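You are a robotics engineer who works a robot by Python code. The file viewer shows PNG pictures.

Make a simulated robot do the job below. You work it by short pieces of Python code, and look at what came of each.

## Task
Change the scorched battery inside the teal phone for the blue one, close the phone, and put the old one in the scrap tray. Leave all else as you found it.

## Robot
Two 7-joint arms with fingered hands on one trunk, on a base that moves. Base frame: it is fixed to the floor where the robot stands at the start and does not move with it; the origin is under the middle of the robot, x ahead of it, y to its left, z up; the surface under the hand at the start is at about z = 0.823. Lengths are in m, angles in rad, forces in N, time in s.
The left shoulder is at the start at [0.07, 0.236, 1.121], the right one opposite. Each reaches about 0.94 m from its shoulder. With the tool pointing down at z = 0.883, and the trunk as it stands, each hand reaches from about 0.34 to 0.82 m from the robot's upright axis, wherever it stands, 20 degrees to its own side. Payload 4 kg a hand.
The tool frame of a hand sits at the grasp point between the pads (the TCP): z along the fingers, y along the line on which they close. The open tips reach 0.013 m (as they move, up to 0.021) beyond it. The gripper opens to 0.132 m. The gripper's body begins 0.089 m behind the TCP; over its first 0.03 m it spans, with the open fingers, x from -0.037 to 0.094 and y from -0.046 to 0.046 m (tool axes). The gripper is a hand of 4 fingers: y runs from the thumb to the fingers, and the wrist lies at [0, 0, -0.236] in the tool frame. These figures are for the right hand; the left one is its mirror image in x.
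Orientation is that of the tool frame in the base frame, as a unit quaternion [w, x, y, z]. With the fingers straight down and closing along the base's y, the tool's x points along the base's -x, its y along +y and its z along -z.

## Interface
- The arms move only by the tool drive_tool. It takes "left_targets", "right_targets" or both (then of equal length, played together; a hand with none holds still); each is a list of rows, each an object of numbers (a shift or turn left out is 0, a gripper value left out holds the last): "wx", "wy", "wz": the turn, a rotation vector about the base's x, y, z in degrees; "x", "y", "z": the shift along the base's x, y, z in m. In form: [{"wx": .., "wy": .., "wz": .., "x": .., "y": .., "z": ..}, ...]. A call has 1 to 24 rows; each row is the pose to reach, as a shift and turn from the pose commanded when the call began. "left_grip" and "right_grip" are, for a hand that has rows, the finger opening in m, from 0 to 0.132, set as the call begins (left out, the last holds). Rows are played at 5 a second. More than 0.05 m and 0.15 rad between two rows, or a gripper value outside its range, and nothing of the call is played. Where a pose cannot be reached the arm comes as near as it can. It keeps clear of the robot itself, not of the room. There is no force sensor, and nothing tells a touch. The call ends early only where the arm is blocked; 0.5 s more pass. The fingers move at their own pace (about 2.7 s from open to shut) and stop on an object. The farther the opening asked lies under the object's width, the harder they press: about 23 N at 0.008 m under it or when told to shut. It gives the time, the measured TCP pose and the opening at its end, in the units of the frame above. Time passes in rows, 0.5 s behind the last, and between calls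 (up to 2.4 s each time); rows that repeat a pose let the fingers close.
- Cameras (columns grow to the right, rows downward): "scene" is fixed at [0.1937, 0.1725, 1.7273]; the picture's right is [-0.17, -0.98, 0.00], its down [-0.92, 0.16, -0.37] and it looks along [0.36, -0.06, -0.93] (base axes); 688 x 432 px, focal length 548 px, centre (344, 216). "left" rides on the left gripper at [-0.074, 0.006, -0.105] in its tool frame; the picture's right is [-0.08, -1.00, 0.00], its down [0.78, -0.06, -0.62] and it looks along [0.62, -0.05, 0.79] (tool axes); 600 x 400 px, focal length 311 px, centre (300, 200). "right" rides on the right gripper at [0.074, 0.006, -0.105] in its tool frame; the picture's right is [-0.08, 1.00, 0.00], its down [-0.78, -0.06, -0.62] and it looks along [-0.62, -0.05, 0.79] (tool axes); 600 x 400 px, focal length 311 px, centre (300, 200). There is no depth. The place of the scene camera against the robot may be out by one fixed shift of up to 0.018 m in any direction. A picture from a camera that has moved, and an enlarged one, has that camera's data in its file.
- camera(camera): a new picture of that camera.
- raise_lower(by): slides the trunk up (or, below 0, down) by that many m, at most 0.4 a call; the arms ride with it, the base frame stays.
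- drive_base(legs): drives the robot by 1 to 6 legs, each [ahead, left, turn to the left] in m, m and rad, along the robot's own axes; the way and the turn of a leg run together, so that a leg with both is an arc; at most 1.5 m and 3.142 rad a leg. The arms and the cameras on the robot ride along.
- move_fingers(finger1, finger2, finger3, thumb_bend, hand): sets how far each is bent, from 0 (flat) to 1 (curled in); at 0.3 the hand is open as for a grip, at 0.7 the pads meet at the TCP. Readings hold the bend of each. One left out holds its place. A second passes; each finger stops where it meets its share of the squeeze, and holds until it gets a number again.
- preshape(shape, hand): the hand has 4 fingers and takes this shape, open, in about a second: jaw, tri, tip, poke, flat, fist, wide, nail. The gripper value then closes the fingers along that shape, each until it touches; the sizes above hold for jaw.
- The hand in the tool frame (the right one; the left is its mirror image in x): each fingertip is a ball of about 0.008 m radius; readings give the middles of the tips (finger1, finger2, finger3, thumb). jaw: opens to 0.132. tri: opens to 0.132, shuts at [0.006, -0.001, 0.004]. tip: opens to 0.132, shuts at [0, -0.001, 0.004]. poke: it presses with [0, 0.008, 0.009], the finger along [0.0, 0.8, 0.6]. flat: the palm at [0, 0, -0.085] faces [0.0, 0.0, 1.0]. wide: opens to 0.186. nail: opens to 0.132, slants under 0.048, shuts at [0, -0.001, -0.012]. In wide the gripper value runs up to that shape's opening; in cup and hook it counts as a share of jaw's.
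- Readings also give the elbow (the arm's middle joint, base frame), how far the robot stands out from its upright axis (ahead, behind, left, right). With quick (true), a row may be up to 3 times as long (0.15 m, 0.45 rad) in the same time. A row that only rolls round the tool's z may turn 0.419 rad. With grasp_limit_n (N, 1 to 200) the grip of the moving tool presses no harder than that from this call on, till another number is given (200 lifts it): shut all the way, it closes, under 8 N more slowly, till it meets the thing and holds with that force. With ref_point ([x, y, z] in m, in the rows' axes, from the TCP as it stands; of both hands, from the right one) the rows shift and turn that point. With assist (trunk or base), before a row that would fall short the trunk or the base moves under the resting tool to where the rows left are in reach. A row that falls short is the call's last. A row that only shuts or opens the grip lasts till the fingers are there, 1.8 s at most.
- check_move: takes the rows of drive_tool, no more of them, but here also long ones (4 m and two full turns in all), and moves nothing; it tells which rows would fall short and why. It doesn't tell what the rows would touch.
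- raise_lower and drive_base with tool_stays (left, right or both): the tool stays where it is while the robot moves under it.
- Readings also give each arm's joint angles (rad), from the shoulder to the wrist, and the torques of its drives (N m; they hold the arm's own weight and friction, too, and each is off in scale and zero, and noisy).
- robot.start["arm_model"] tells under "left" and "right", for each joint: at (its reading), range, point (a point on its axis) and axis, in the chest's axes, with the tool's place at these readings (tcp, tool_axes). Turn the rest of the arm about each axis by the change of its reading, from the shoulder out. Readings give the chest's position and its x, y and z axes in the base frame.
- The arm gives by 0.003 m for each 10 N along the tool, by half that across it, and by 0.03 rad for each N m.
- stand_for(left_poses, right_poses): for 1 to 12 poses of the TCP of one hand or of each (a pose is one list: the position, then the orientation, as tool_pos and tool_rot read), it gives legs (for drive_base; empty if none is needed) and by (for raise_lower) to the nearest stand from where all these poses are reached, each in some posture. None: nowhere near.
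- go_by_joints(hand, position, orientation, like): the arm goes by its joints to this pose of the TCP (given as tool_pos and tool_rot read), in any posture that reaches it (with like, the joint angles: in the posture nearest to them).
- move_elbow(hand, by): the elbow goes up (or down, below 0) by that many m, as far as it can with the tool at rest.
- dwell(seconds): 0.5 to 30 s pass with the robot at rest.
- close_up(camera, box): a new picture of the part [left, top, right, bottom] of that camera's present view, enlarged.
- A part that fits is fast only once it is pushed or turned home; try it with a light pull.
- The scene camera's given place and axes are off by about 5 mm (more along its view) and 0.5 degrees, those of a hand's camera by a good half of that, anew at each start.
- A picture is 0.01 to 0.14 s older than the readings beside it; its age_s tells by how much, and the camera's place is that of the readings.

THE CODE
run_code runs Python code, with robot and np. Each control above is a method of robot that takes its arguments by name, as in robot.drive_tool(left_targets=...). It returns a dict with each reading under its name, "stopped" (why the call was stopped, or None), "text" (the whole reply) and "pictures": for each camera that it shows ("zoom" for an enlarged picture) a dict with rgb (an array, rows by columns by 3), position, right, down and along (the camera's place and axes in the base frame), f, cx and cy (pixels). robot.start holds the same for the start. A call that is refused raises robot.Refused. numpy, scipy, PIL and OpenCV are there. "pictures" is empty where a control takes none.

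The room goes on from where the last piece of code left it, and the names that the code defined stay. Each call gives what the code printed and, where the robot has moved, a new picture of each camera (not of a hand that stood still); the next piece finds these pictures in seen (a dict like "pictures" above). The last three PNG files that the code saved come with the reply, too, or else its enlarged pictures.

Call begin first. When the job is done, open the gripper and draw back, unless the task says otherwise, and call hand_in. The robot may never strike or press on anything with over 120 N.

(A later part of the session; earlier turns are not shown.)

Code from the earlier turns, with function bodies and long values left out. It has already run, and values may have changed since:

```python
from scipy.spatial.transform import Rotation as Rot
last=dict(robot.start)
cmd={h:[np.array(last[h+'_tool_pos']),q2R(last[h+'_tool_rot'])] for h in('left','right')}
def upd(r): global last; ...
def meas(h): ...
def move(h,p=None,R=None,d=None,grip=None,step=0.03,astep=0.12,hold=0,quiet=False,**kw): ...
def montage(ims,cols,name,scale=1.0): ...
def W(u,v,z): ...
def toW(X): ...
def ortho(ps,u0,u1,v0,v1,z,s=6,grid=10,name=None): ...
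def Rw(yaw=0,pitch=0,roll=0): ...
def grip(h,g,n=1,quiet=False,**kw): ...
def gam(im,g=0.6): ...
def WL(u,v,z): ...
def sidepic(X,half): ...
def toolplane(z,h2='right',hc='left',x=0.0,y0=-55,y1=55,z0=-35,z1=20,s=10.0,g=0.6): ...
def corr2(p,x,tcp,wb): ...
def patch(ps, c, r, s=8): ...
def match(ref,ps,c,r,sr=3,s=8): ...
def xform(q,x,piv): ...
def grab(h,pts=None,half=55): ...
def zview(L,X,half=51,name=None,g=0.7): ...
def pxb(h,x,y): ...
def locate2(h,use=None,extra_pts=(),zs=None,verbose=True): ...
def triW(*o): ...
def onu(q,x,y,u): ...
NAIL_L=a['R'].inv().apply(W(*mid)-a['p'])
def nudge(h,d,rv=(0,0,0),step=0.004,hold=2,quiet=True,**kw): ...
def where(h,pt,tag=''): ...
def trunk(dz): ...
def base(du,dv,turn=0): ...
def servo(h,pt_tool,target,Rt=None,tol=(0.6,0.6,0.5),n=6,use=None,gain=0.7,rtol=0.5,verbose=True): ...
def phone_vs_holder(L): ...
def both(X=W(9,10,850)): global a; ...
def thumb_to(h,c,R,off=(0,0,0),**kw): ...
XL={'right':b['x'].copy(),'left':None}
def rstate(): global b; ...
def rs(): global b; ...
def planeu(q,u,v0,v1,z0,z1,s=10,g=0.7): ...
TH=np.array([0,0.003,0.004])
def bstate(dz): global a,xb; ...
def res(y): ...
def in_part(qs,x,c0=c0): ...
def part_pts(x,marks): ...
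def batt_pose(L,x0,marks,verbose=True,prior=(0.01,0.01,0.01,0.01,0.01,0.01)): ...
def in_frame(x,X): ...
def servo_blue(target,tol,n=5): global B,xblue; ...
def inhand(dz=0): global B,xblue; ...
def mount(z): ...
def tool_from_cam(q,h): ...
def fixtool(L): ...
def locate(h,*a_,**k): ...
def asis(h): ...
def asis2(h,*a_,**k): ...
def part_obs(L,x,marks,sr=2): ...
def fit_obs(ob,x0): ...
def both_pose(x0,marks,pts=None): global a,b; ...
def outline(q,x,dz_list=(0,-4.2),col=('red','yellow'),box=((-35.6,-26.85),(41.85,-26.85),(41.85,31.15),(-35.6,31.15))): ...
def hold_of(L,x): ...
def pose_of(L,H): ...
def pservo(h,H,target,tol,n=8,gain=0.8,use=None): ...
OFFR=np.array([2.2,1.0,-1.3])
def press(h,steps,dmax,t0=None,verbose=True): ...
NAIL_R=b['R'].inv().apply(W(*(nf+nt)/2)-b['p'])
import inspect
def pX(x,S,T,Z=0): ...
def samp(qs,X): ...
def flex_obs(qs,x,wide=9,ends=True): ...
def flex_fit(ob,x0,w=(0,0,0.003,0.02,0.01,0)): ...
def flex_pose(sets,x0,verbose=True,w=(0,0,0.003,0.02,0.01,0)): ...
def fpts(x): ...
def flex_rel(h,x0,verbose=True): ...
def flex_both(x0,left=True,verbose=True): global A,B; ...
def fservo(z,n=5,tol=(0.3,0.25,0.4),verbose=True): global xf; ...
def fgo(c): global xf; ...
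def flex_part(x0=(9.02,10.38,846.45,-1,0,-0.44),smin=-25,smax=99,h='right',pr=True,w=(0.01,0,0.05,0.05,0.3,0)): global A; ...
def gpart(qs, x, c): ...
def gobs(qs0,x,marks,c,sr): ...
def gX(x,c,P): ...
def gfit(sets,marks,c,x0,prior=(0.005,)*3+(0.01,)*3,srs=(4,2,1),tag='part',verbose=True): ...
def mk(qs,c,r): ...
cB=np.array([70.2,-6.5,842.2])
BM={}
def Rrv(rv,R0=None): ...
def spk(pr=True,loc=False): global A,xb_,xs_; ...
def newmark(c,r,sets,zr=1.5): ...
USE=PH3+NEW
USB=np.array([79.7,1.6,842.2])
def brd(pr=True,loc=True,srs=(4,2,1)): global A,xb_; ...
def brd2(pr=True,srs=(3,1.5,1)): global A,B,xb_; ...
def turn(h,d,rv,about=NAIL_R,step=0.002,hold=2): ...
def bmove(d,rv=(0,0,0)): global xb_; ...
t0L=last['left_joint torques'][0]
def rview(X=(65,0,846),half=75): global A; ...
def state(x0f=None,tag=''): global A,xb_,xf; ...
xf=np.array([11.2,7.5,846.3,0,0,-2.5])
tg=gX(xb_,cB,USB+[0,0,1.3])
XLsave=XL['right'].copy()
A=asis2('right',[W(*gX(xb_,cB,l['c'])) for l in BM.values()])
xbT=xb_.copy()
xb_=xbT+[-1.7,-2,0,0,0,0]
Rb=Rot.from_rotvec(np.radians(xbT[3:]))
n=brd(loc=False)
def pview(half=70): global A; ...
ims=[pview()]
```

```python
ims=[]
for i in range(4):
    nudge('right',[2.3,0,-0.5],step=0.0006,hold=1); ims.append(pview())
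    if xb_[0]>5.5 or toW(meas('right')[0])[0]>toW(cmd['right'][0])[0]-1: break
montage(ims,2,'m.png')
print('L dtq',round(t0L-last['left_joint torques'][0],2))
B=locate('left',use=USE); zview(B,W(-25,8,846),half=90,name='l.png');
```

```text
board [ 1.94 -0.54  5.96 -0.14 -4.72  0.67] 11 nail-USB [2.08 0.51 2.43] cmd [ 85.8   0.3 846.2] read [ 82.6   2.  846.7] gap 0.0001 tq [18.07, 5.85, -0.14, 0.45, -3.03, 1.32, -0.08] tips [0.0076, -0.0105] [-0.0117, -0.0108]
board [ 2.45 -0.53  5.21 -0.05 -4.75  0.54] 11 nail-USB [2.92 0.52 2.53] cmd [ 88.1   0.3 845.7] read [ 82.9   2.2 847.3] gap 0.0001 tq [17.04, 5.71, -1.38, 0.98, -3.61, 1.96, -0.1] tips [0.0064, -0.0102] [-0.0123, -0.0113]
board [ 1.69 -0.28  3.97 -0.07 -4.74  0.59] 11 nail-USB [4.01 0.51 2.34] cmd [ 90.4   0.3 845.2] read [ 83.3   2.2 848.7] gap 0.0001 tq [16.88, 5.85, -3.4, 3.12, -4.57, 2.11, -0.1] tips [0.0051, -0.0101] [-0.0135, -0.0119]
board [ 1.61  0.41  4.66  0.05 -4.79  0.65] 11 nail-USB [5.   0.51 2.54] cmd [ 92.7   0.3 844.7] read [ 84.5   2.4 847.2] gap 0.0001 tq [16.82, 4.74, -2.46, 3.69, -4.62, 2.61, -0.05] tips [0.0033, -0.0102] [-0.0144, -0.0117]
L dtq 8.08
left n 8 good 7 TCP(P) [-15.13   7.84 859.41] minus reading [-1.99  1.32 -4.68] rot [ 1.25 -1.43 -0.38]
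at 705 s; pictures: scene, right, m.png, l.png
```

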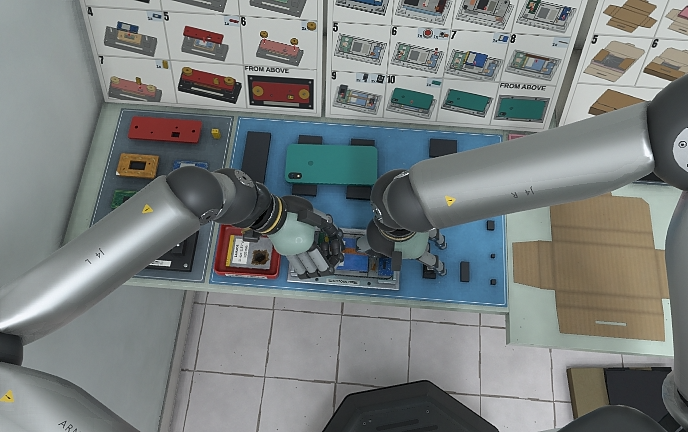

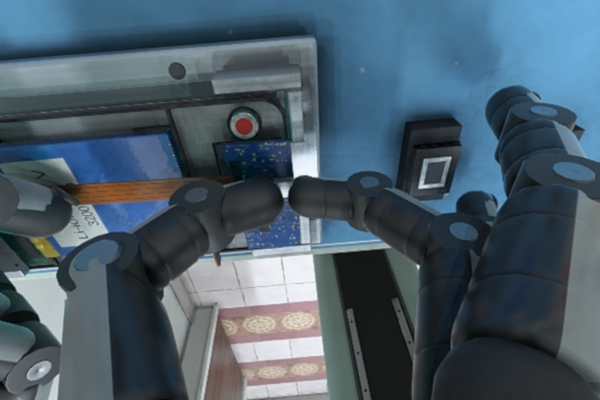

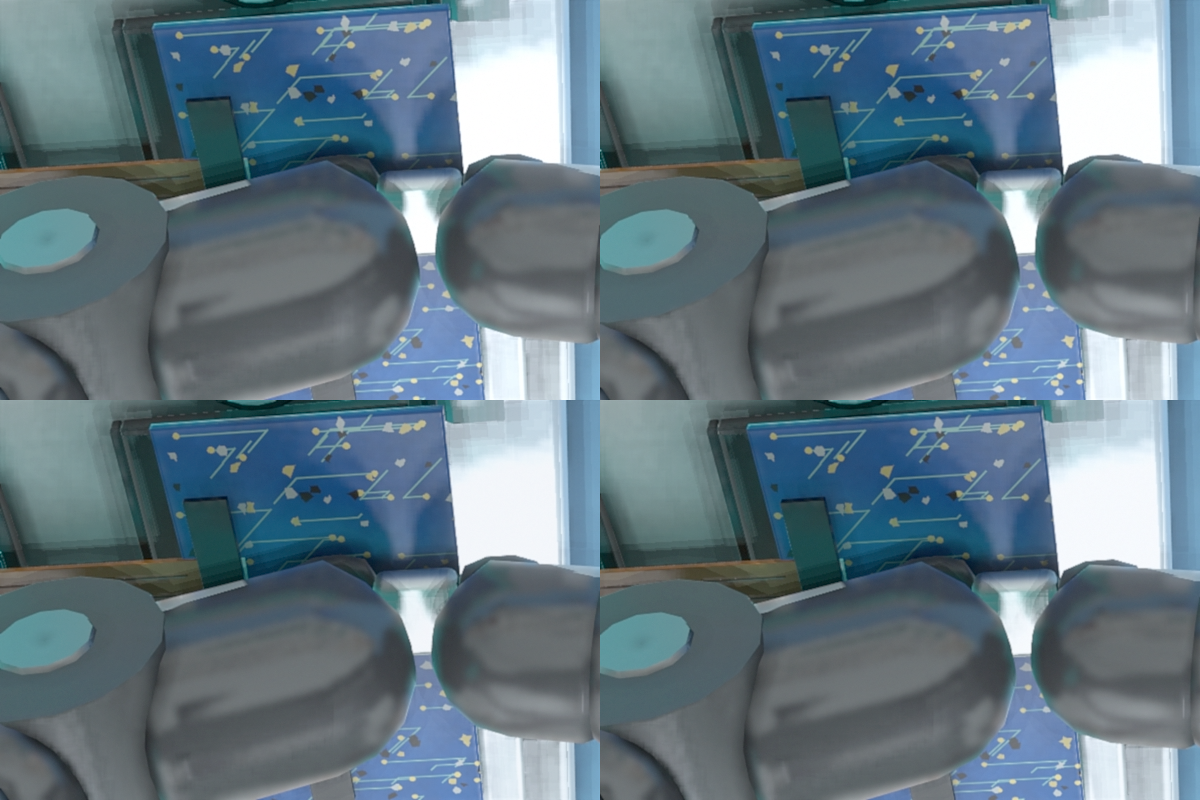

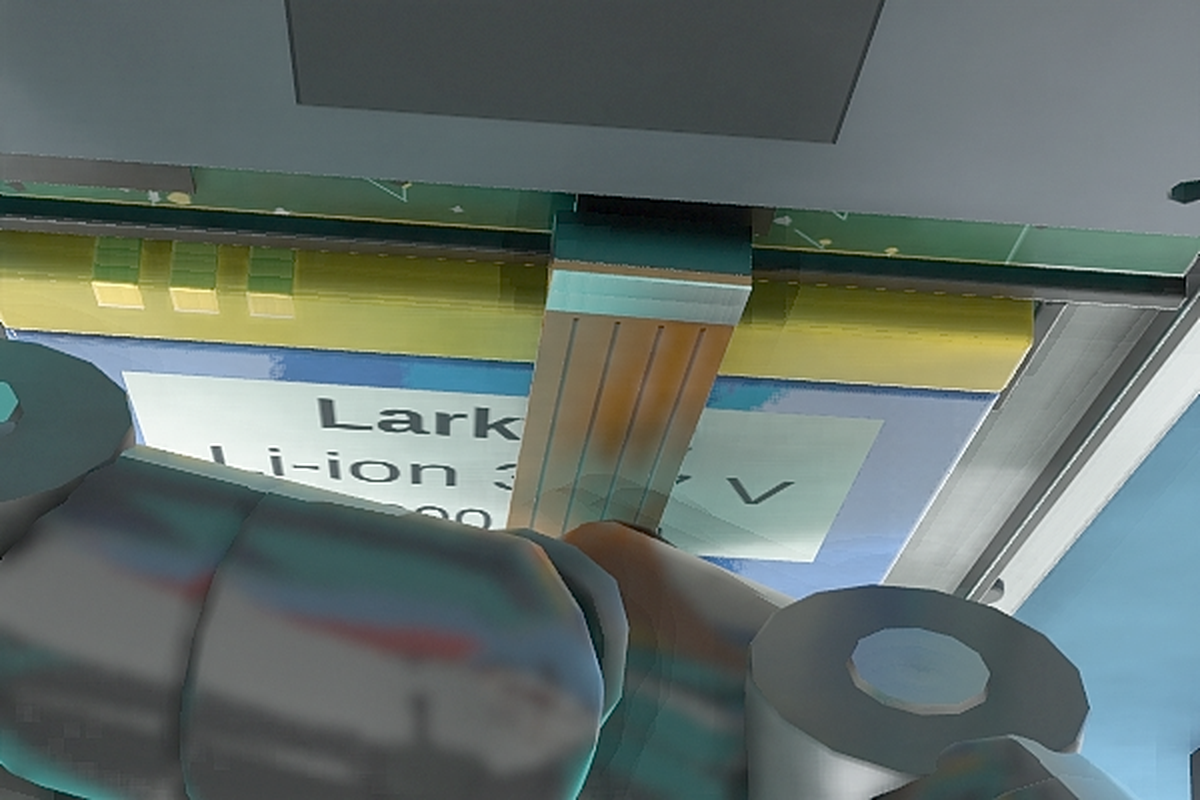

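```python
ims=[]
for i in range(4):
    nudge('right',[3,0,-0.6],step=0.0007,hold=1); ims.append(pview())
    if xb_[0]>5.5 or last['right_joint torques'][4]>-3: break
montage(ims,2,'m.png')
print('L dtq',round(t0L-last['left_joint torques'][0],2))
B=locate('left',use=USE); zview(B,W(-25,8,846),half=90,name='l.png');
```

```text
board [ 1.05 -0.71  4.57 -0.1  -4.77  0.6 ] 11 nail-USB [6.05 0.54 2.83] cmd [ 95.7   0.3 844.1] read [ 85.1   1.8 846.6] gap 0.0001 tq [15.72, 4.32, -4.8, 4.5, -5.59, 3.21, -0.11] tips [-0.0017, -0.015] [-0.0164, -0.0118]
board [ 1.58  0.89  3.7  -0.06 -4.76  0.72] 11 nail-USB [7.23 0.52 3.24] cmd [ 98.7   0.3 843.5] read [ 85.9   2.4 847.5] gap 0.0001 tq [15.53, 4.9, -6.57, 6.48, -6.83, 3.55, -0.13] tips [-0.0034, -0.0157] [-0.0176, -0.0108]
board [ 2.36 -0.29  4.15 -0.14 -4.79  0.87] 11 nail-USB [8.24 0.52 3.52] cmd [101.7   0.3 842.9] read [ 88.2   2.4 846.9] gap 0.0001 tq [14.41, 4.96, -8.28, 8.02, -7.43, 3.86, -0.12] tips [-0.0034, -0.0157] [-0.0175, -0.0114]
board [ 1.    0.57  3.59 -0.04 -4.78  0.76] 11 nail-USB [9.56 0.5  3.76] cmd [104.7   0.3 842.3] read [ 89.1   1.6 848.8] gap 0.0001 tq [13.08, 4.33, -9.53, 9.26, -7.98, 4.52, -0.08] tips [-0.0046, -0.0159] [-0.0196, -0.0098]
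L dtq 8.27
left n 7 good 7 TCP(P) [-15.08   8.03 858.8 ] minus reading [-1.93  1.42 -5.3 ] rot [ 1.15 -0.74 -0.38]
at 710 s; pictures: scene, right, m.png, l.png
```

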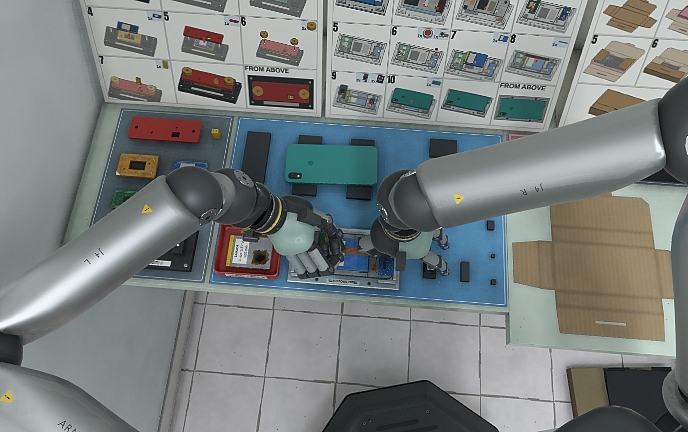

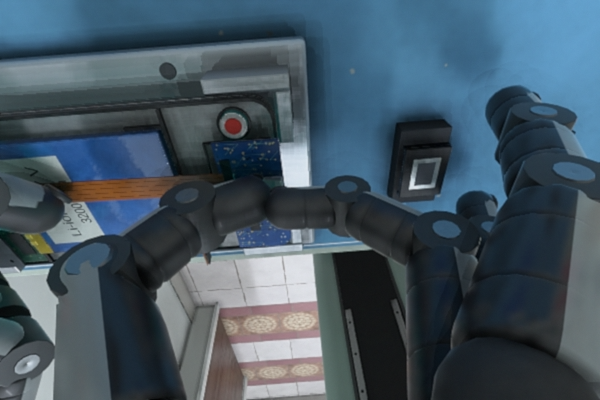

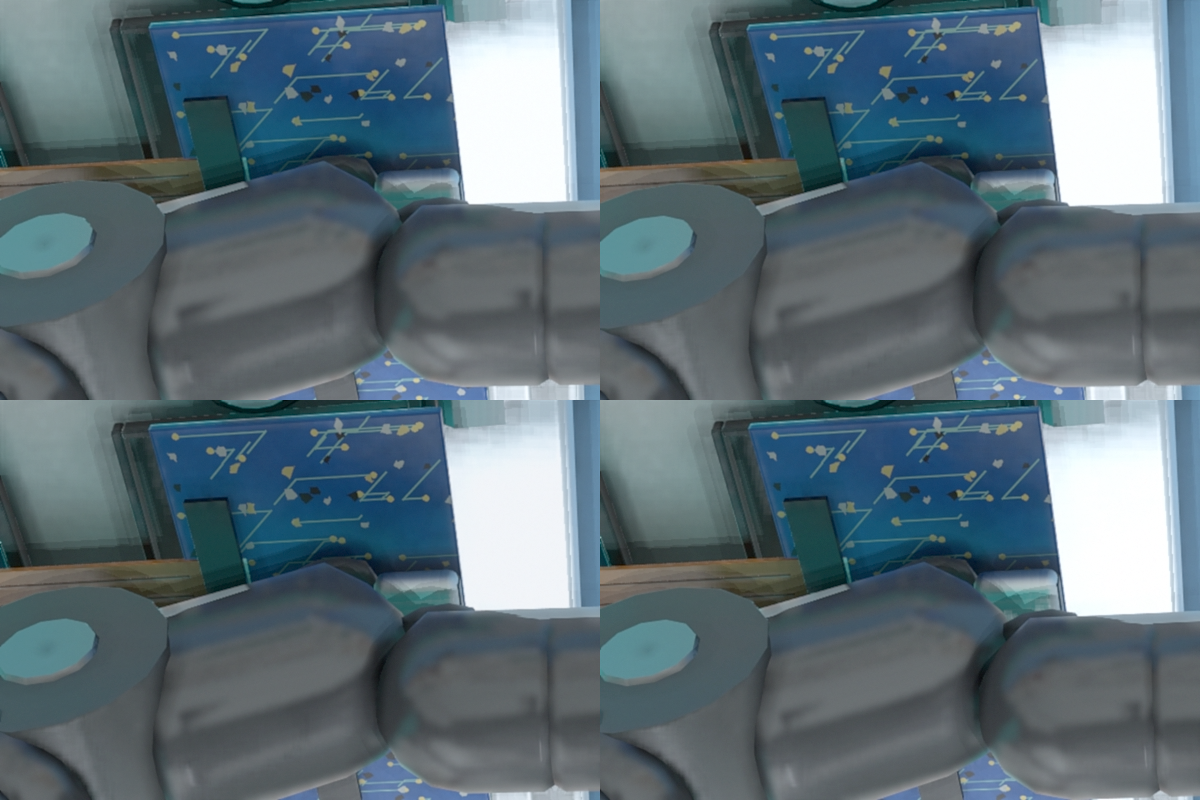

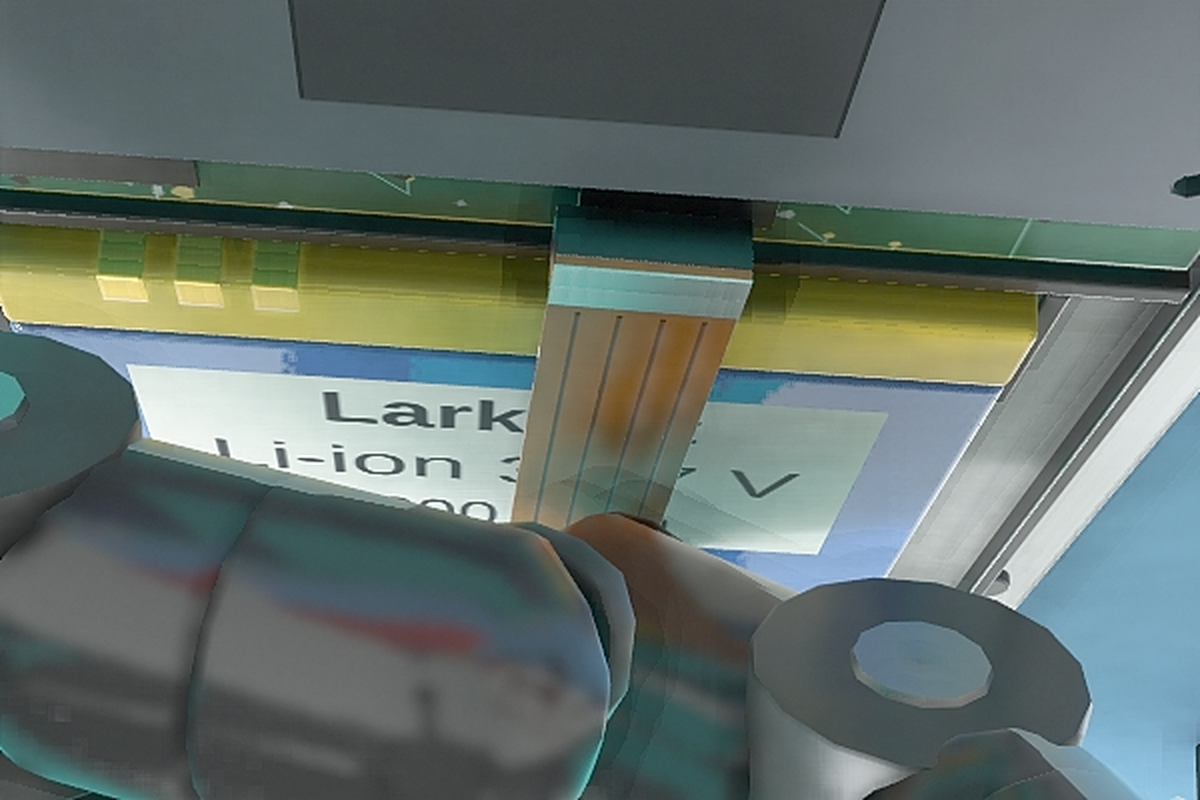

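```python
nudge('right',[-14,0,2],step=0.0015,hold=1); pview()
nudge('right',[-11,0,2.5],step=0.001,hold=1); pview()
grip('right',0.012,5,grasp_limit_n=5)
nudge('right',[0,0,8],step=0.002,hold=1)
nudge('left',[0,0,5],step=0.0015,hold=1); print('L dtq',round(t0L-last['left_joint torques'][0],2))
move('right',W(85,5,895),Rw(180),quiet=True,step=0.01)
move('right',W(85,5,895),Rw(90),quiet=True,astep=0.1)
move('right',W(58,2,868),Rw(90),quiet=True,step=0.008,hold=2)
XL['right']=XLsave.copy(); xb_=xbT.copy(); state()
zview(A,W(64,5,846),half=50,name='r.png');
```

```text
board [ 1.92 -0.64  4.22 -0.06 -4.75  0.8 ] 11 nail-USB [5.61 0.49 2.78] cmd [ 90.7   0.3 844.3] read [ 84.8   1.7 848.4] gap 0.0001 tq [15.82, 4.12, -1.67, 2.35, -3.77, 2.08, -0.09] tips [-0.0026, -0.0163] [-0.0153, -0.011]
board [ 2.32  0.36  4.51  0.08 -4.7   0.7 ] 10 nail-USB [0.68 0.65 2.58] cmd [ 79.7   0.3 846.8] read [ 79.8   3.1 846.9] gap 0.0001 tq [18.24, 4.77, 3.84, -2.5, -0.71, 0.14, -0.05] tips [0.002, -0.0129] [-0.0109, -0.0109]
right ask 0.012 gap 0.0119 bend [0.02, 0.72, 0.04, 0.56] tips [[0.0234, 0.1, -0.0103], [-0.0005, 0.0144, -0.0111], [-0.023, 0.0991, -0.009], [-0.0003, -0.0166, -0.012]]
L dtq 3.79
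board [ 3.36  2.13  5.59  0.01 -4.39  0.81] n 18 good 18 med 0.012
flex [ 11.58   7.28 846.19  -0.01  -0.    -2.28] n 32 ends 1 rms 0.014 stations [-14, 14, 22, 30, 36, 42, 46, 48]
 in board frame: right plug [ 60.42   3.21 841.36] left plug [-43.32   8.82 849.32] rel rot [-0.1   4.39 -3.09]
at 727 s; pictures: scene, right, r.png
```

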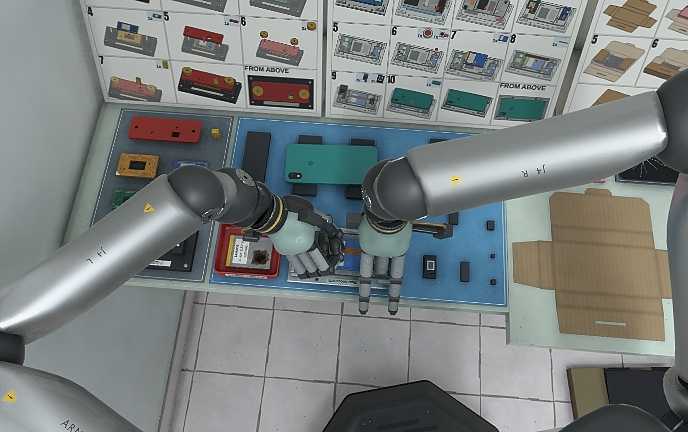

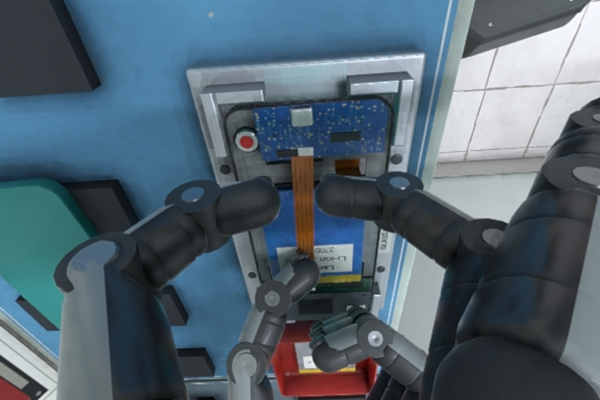

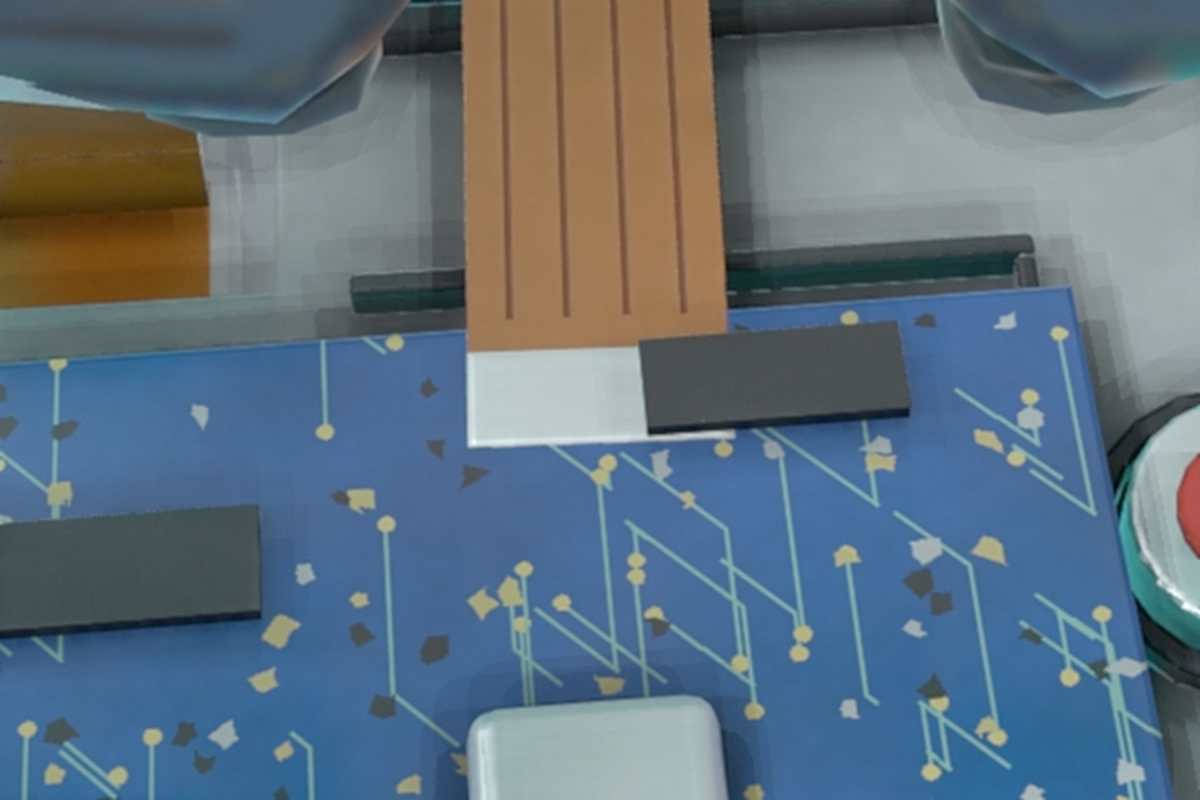

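```python
nudge('left',[0,0,-2.5],step=0.0015,hold=1); print('L dtq',round(t0L-last['left_joint torques'][0],2))
grip('right',0.016,3)
pl=toW(pX(xf,np.array(52.2),0.)); print(pl)
turn('right',[3,0,-8],(0,0,0),step=0.004)
A=servo('right',NAIL_R,[66.5,pl[1],851],None,tol=(0.8,0.8,0.8),n=3,use=USE)
def relz(ref=None):
    global A,xb_
    A=locate('right',use=USE,extra_pts=[W(*gX(xb_,cB,l['c'])) for l in BM.values()],verbose=False)
    q=zview(A,W(*gX(xb_,cB,[63,2,842.2])),half=50)
    xb_=gfit([A['qs']],BM,cB,xb_,verbose=False,srs=(2,1)); qb=gpart([q],xb_,cB)
    P={'flexA':((57.6,1.6,842.3),2.2),'flexB':((59.5,1.5,842.3),1.6),'b1':((68.5,1,842.2),3),'b2':((67,5,842.2),2.4),'b3':((66,-3.5,842.2),2.2)}
    if ref is None: return {k:(c,r,patch(qb,c,r,s=16)) for k,(c,r) in P.items()},q
    out={k:match(p_,qb,c,r,0.8,s=16) for k,(c,r,p_) in ref.items()}
    print('cmd z',round(toW(cmd['right'][0])[2],1),'tq',last['right_joint torques'][0],'board',np.round(xb_,2),{k:(None if m is None else np.round(m[0],3).tolist()) for k,m in out.items()})
    return out,q
REFZ,q0=relz(); relz(REFZ)
for dz in(3,5,4,4):
    nudge('right',[0,0,-dz],step=0.001,hold=1); o_,q1=relz(REFZ)
nudge('right',[0,0,16],step=0.002,hold=1); o_,q2=relz(REFZ)
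montage([gam(q0['rgb'],0.7),gam(q1['rgb'],0.7)],2,'m.png')
```

```text
L dtq 6.6
right ask 0.016 gap 0.0149 bend [0.02, 0.71, 0.01, 0.55] tips [[0.0231, 0.101, -0.0099], [0.0001, 0.0161, -0.0114], [-0.0226, 0.103, -0.0135], [0.0005, -0.0182, -0.0117]]
[ 63.7344   5.2007 846.1959]
 servo [ 63.91   7.98 863.26] rot err [0. 0. 0.] cmd [ 61.   2. 860.]
 servo [ 66.04   6.43 852.59] rot err [0. 0. 0.] cmd [ 62.8   0.1 848.6]
 servo [ 65.53   5.64 850.64] rot err [0. 0. 0.] cmd [ 62.8  -0.8 847.5]
 servo [ 66.86   6.19 849.97] rot err [0. 0. 0.] cmd [ 63.5  -0.8 847.5]
cmd z 847.5 tq 19.69 board [ 3.32  2.41  5.23 -0.24 -4.55  1.03] {'flexA': [-0.002, -0.002], 'flexB': [0.009, 0.144], 'b1': [-0.001, -0.003], 'b2': [-0.004, 0.005], 'b3': [0.006, 0.012]}
cmd z 844.5 tq 18.78 board [ 3.15  2.32  5.19 -0.31 -4.51  1.03] {'flexA': [0.008, 0.007], 'flexB': [0.012, 0.015], 'b1': [0.002, -0.004], 'b2': [0.001, 0.003], 'b3': [0.02, 0.013]}
cmd z 839.5 tq 15.18 board [ 2.98  2.4   5.01 -0.07 -4.44  1.15] {'flexA': [0.01, 0.013], 'flexB': [0.01, 0.005], 'b1': [0.002, 0.002], 'b2': [-0.002, 0.009], 'b3': [0.017, 0.019]}
cmd z 835.5 tq 12.6 board [ 3.16  2.81  5.09 -0.03 -4.45  1.87] {'flexA': [0.014, 0.024], 'flexB': [0.012, 0.004], 'b1': [0.002, 0.002], 'b2': [-0.003, 0.01], 'b3': [0.022, 0.018]}
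cmd z 831.5 tq 9.46 board [ 3.09  2.99  4.97  0.01 -4.36  2.21] {'flexA': [0.019, 0.021], 'flexB': [0.014, -0.166], 'b1': [0.004, 0.001], 'b2': [0.002, 0.005], 'b3': [0.025, 0.016]}
cmd z 847.5 tq 18.86 board [ 3.02  2.82  4.9  -0.05 -4.3   2.05] {'flexA': [0.057, -0.007], 'flexB': None, 'b1': [0.017, -0.011], 'b2': [0.03, -0.013], 'b3': [0.021, 0.013]}
at 739 s; pictures: scene, right, m.png
```

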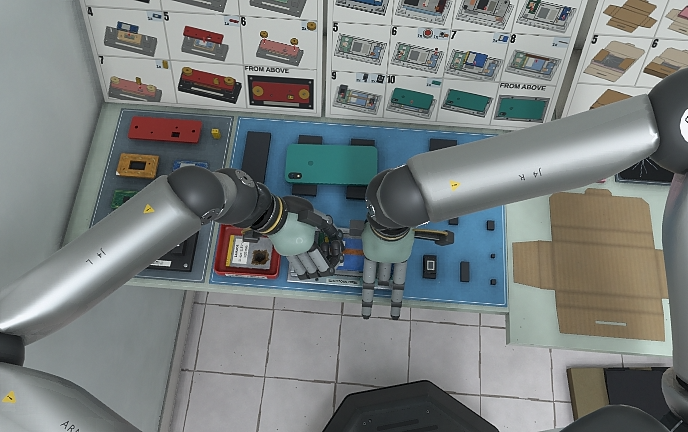

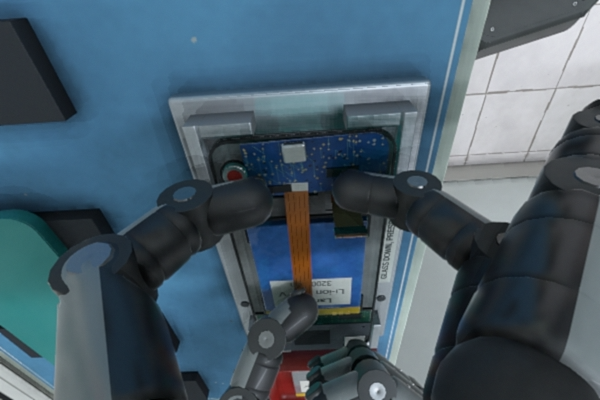

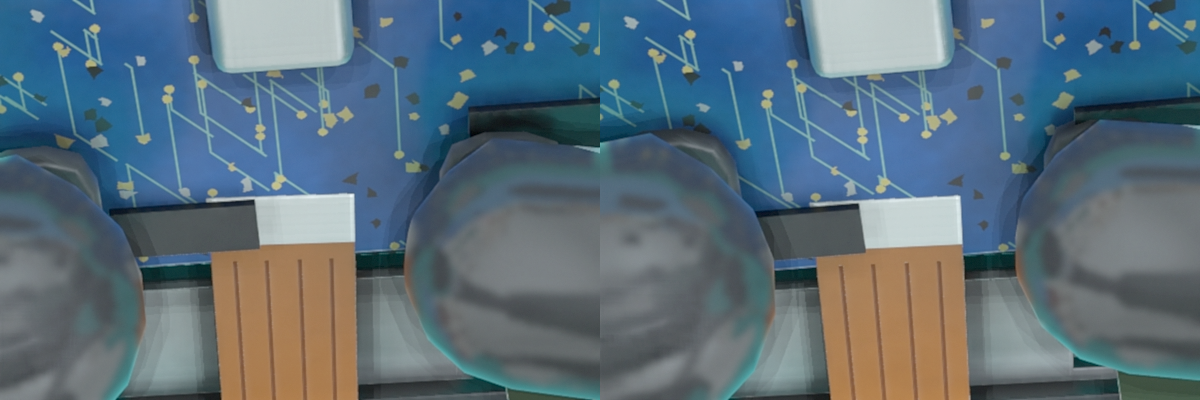

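```python
print(last['right_finger_gap'],last['right_fingertips'])
nudge('right',[0,0,10],step=0.003,hold=1)
print(last['right_finger_gap'],last['right_fingertips'])
nudge('right',[-6,0,14],step=0.005,hold=1)
state()
move('right',W(80,4,900),Rw(90),quiet=True)
upd(robot.preshape(shape='poke',hand='right'))
ut=gX(xb_,cB,USB+[0,0,3.2]); print('usb top',ut)
thumb_to('right',ut+[0,-3,10+8],Rw(90),off=OFFR,quiet=True,hold=2,step=0.008)
A=locate('right',use=USE); print('thumb centre',toW(A['p']+A['R'].apply(TH)))
zview(A,W(*ut),half=80,name='r.png');
```

```text
0.02 [[0.0229, 0.1009, -0.0115], [-0.0002, 0.0211, -0.008], [-0.0226, 0.103, -0.0135], [0.0004, -0.0188, -0.012]]
0.0167 [[0.0229, 0.1009, -0.0115], [0.0, 0.0157, -0.011], [-0.0226, 0.103, -0.0135], [0.0002, -0.0184, -0.0131]]
board [ 3.16  2.33  5.29 -0.09 -4.34  1.82] n 18 good 18 med 0.012
flex [ 11.22   6.42 845.9   -0.02  -0.    -1.27] n 32 ends 1 rms 0.015 stations [-14, 14, 22, 30, 36, 42, 46, 48]
 in board frame: right plug [ 60.46   3.25 841.38] left plug [-43.29   8.87 849.25] rel rot [ 0.03  4.33 -3.09]
usb top [ 82.329    4.2248 851.3733]
right n 7 good 7 TCP(P) [ 84.98   4.48 875.96] minus reading [3.7  0.31 2.26] rot [ 1.03 -0.87 -0.44]
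thumb centre [ 85.0935   2.6908 871.7041]
at 745 s; pictures: scene, right, r.png
```

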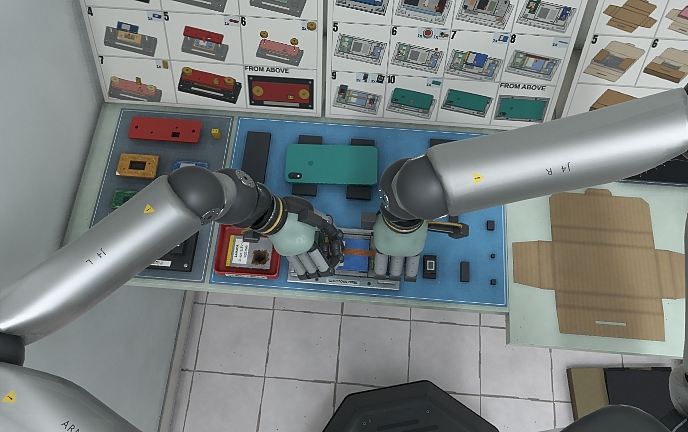

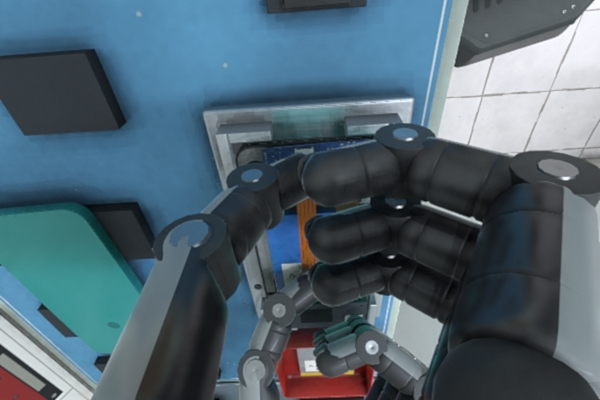

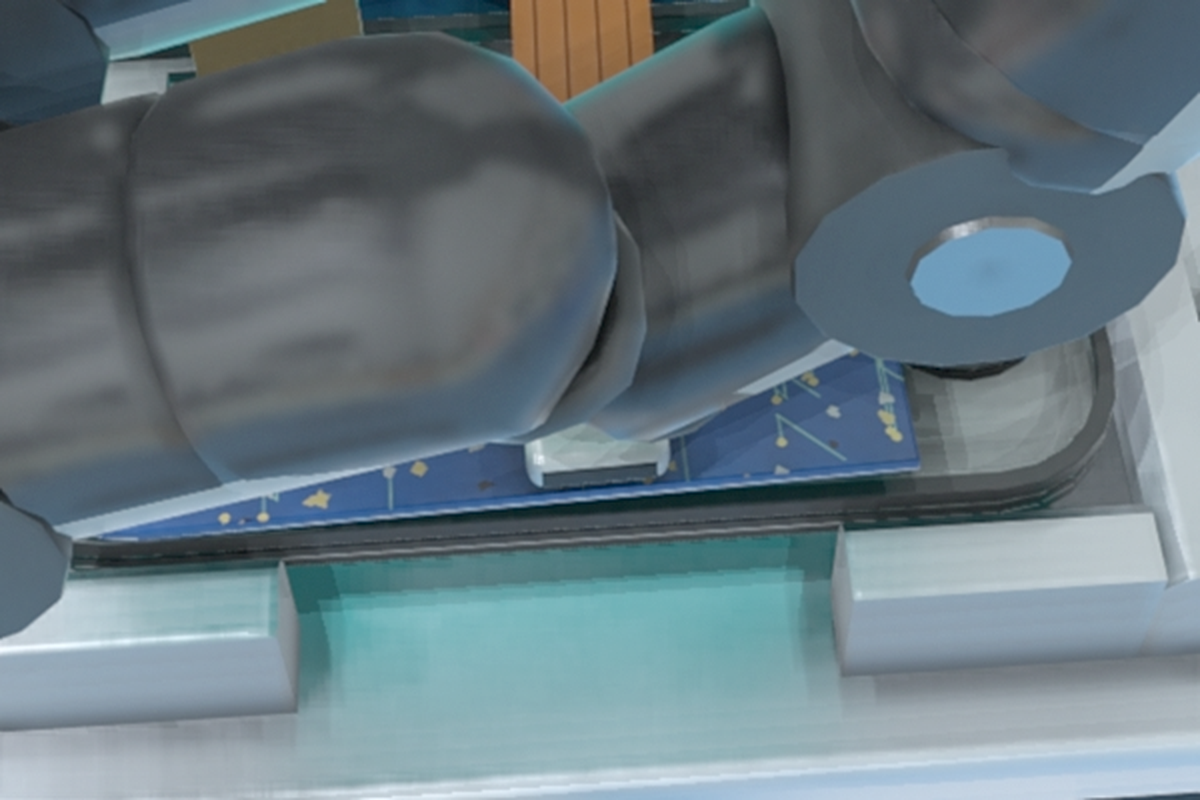

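```python
nudge('right',[-2,-1.2,-7],step=0.002,hold=1)
t0=last['right_joint torques'][0]; ims=[]
def tview():
    global A
    A=locate('right',use=USE,verbose=False)
    print('cmd',np.round(toW(cmd['right'][0]),1),'thumb(P)',np.round(toW(A['p']+A['R'].apply(TH)),2),A['good'],'dtq',round(t0-last['right_joint torques'][0],2),'tip',last['right_fingertips'][3],'L dtq',round(t0L-last['left_joint torques'][0],2))
    return gam(zview(A,W(85,0,845),half=80)['rgb'],0.7)[::-1,::-1]
ims.append(tview())
for dz in(4,4,4,4,3):
    nudge('right',[0,0,-dz],step=0.001,hold=1); ims.append(tview())
    if t0-last['right_joint torques'][0]>14: break
montage(ims,2,'m.png')
```

```text
cmd [ 78.1   2.  867.7] thumb(P) [ 83.06   2.72 864.85] 7 dtq 0.0 tip [0.0, 0.0003, 0.0043] L dtq 7.07
cmd [ 78.1   2.  863.7] thumb(P) [ 83.01   4.02 862.43] 6 dtq 1.77 tip [0.0, 0.001, 0.0025] L dtq 6.59
cmd [ 78.1   2.  859.7] thumb(P) [ 82.93   3.96 862.02] 6 dtq 5.27 tip [-0.0008, 0.0018, 0.0028] L dtq 5.9
right n 9 good 5 TCP(P) [ 82.22   6.86 865.03] minus reading [3.98 2.12 0.33] rot [ 0.72 -0.78  0.06]
cmd [ 78.1   2.  855.7] thumb(P) [ 82.55   4.91 860.75] 5 dtq 7.76 tip [-0.0008, 0.0018, 0.0028] L dtq 6.63
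cmd [ 78.1   2.  851.7] thumb(P) [ 84.26   3.72 859.81] 6 dtq 9.06 tip [-0.0003, 0.0007, 0.0031] L dtq 8.56
cmd [ 78.1   2.  848.7] thumb(P) [ 85.75   4.3  859.63] 6 dtq 11.37 tip [0.0005, 0.0023, 0.0022] L dtq 8.49
at 753 s; pictures: scene, right, left, m.png
```

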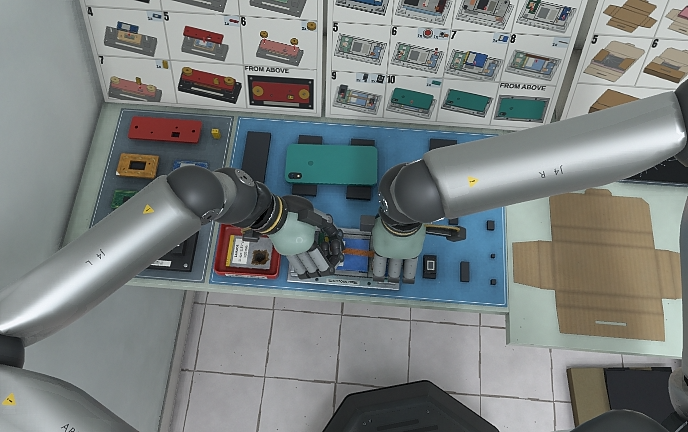

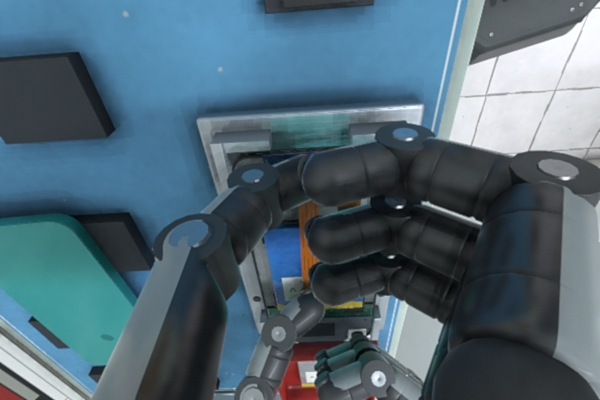

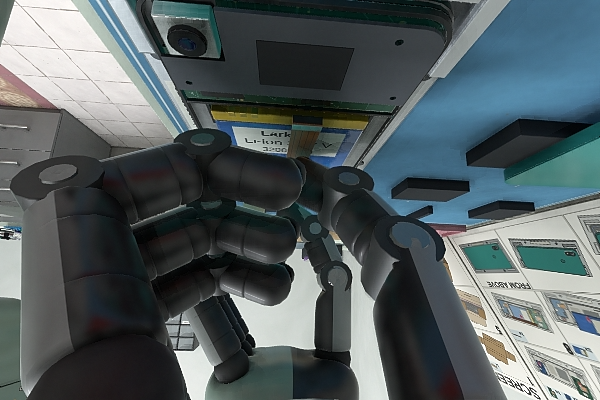

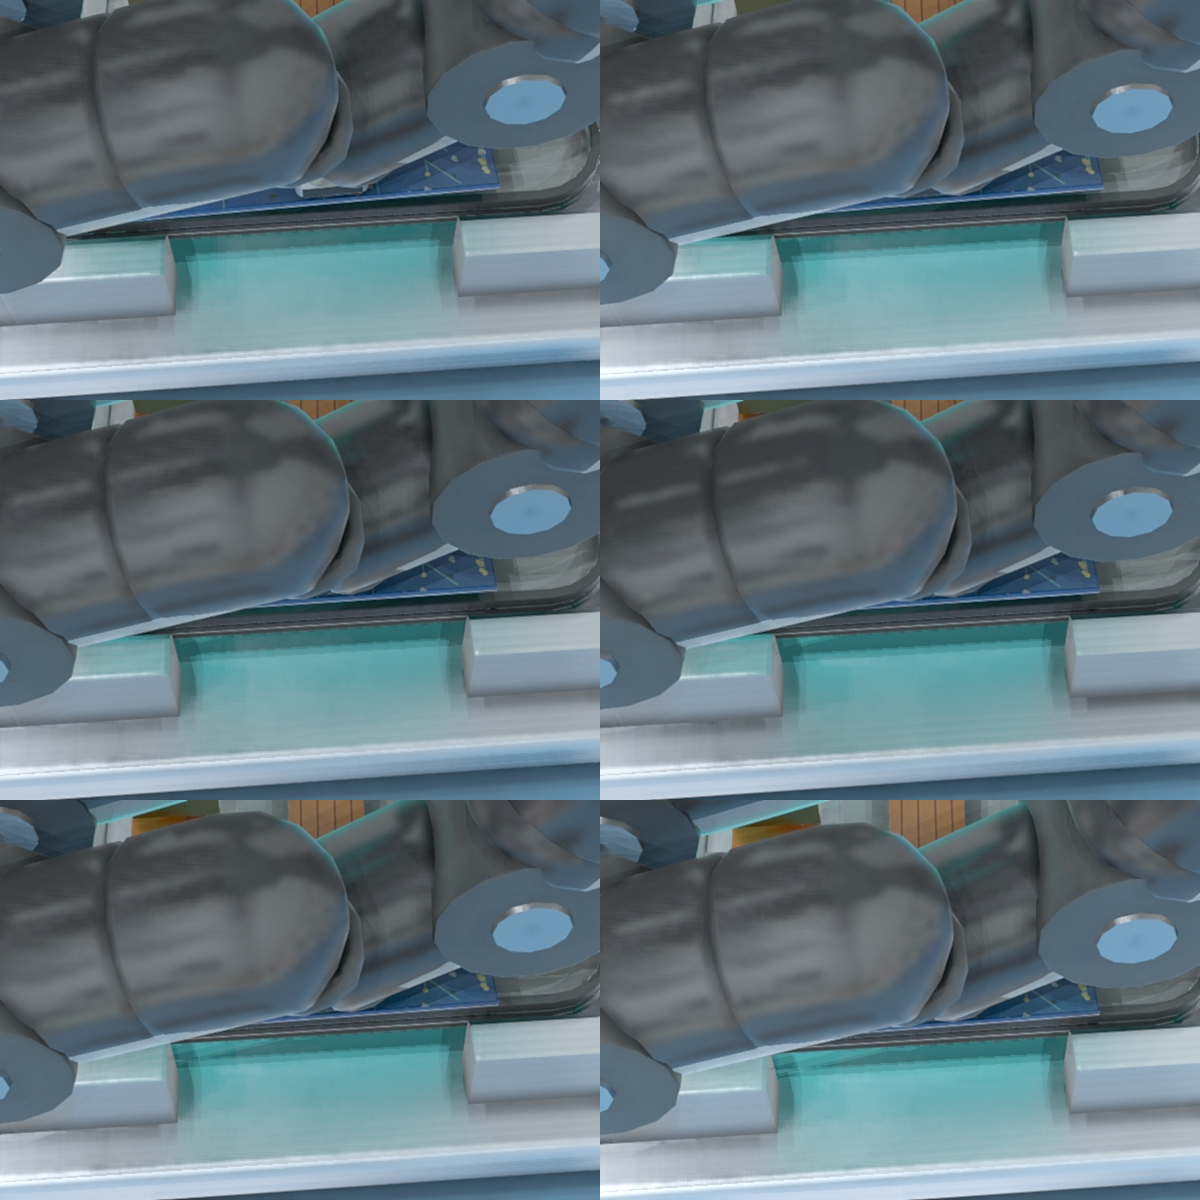

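```python
nudge('right',[0,0,20],step=0.0015,hold=1)
move('right',W(80,4,900),Rw(90),quiet=True,step=0.01)
upd(robot.preshape(shape='nail',hand='right')); grip('right',0.04,3)
move('right',W(55,3,872),Rw(90),quiet=True,step=0.008,hold=2)
state()
zview(A,W(64,5,846),half=50,name='r.png');
```

```text
right ask 0.04 gap 0.0404 bend [0.06, 0.62, 0.01, 0.44] tips [[0.0237, 0.0962, -0.0063], [0.0001, 0.0281, -0.0114], [-0.0229, 0.1026, -0.0119], [0.0002, -0.0296, -0.0121]]
board [ 3.67  3.1   5.97  0.19 -4.57  3.02] n 18 good 18 med 0.013
flex [ 11.51   5.85 846.52  -0.01  -0.01  -0.05] n 28 ends 1 rms 0.014 stations [14, 22, 30, 36, 42, 46, 48]
 in board frame: right plug [ 60.43   3.23 841.32] left plug [-43.29   8.82 849.59] rel rot [-0.2   4.56 -3.07]
at 764 s; pictures: scene, right, r.png
```

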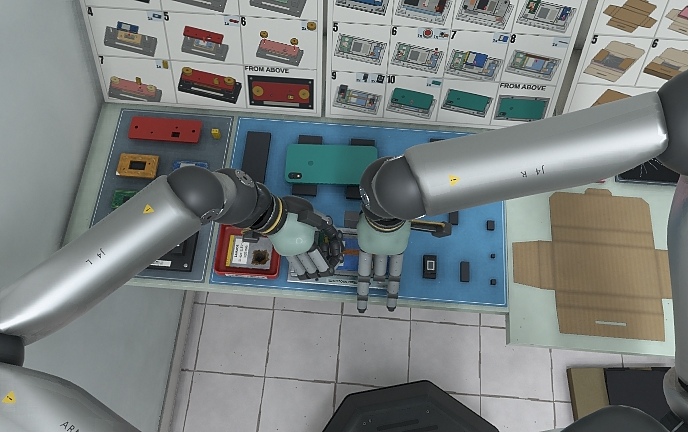

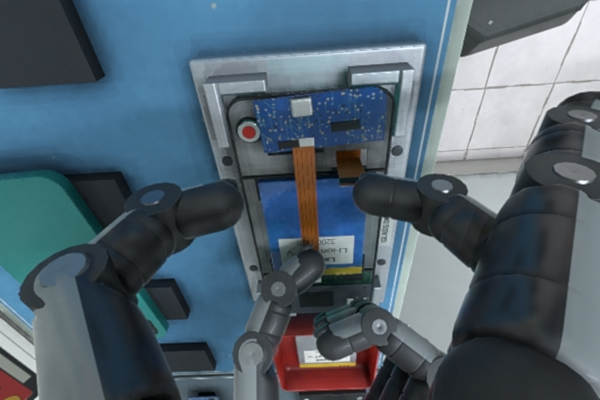

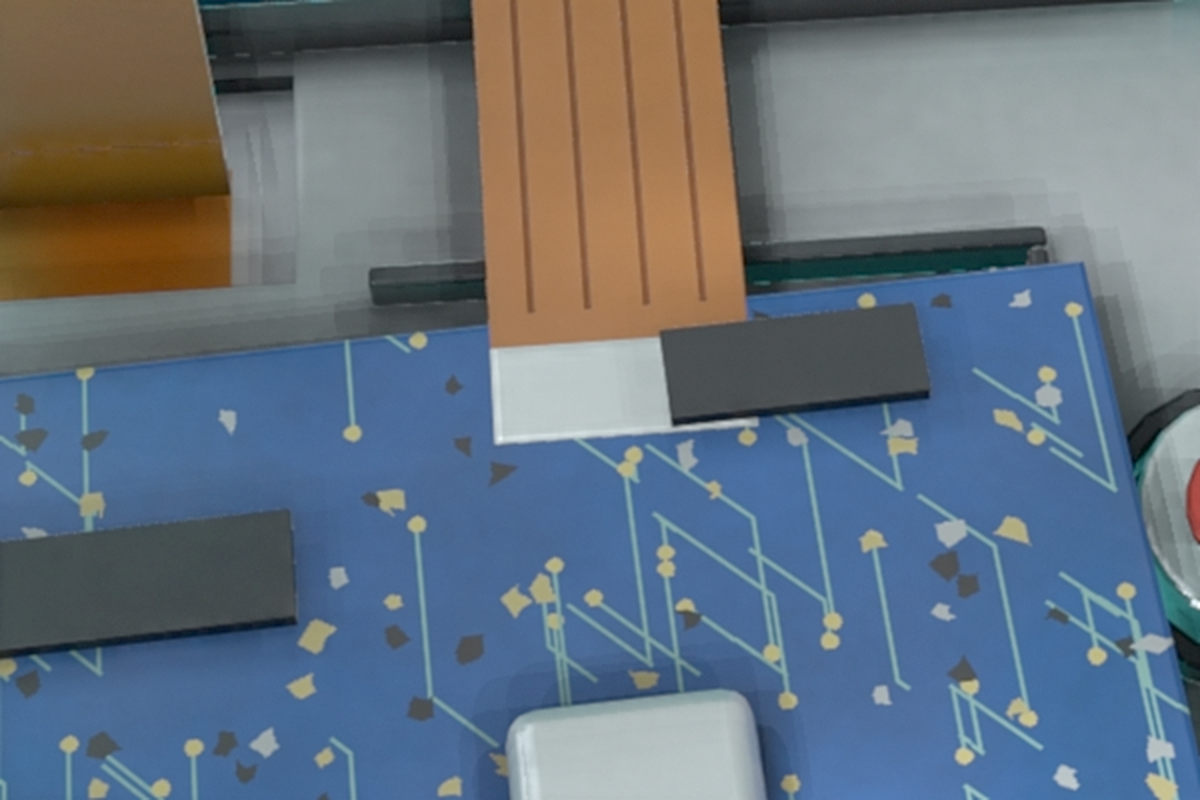

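```python
nudge('left',[0,0,8],step=0.0015,hold=1)
nudge('left',[-10,0,25],step=0.006,hold=0)
move('left',WL(-60,5,915),Rw(90,15),quiet=True)
upd(robot.preshape(shape='nail',hand='left')); grip('left',0.013,5,grasp_limit_n=10)
move('right',W(50,3,872),Rw(90,-12),quiet=True,hold=1)
state()
pL=toW(pX(xf,np.array(-52.),0.)); print(pL)
RL2=Rw(90,8)
NAIL_L0=np.array([0.27,-1.46,-3.42])/1000; print(NAIL_R,NAIL_L)
move('left',WL(*(pL+[0,0,18]))-RL2.apply(NAIL_L0),RL2,quiet=True,hold=2,step=0.008)
A=locate('right',use=USE); B=locate('left',use=USE)
print('left nail est',toW(B['p']+B['R'].apply(NAIL_L0)),toW(B['p']+B['R'].apply(NAIL_L)))
X=B['p']+B['R'].apply(NAIL_L0)
za=zview(A,X+[0,0,-0.005],half=51,name='r.png'); zb=zview(B,X,half=51,name='l.png')
```

```text
left ask 0.013 gap 0.0133 bend [0.01, 0.71, 0.04, 0.55] tips [[-0.0233, 0.103, -0.0111], [0.0001, 0.0149, -0.0114], [0.0228, 0.0983, -0.009], [0.0011, -0.017, -0.0123]]
board too few 0
flex [  7.96  10.64 846.07   0.35  -0.11   2.64] n 56 ends 2 rms 0.014 stations [-48, -46, -42, -36, -30, -22, -14, 14, 22, 30, 36, 42, 46, 48]
 in board frame: right plug [ 57.19  10.65 841.22] left plug [-46.69  11.35 849.31] rel rot [ 0.27  4.45 -0.4 ]
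[-43.9886   8.2494 845.9595]
[-0.0003 -0.0015 -0.0034] [ 0.0038 -0.0017 -0.0025]
right n 16 good 13 TCP(P) [ 55.11   6.96 871.81] minus reading [ 2.69  2.09 -0.49] rot [ 0.69 -0.8  -0.03]
left n 11 good 9 TCP(P) [-43.82   7.04 860.77] minus reading [-2.06  0.39 -1.42] rot [ 0.51 -1.36 -0.85]
left nail est [-45.9154   8.9379 863.7452] [-42.2569   9.1858 863.4164]
at 776 s; pictures: scene, right, left, r.png, l.png
```

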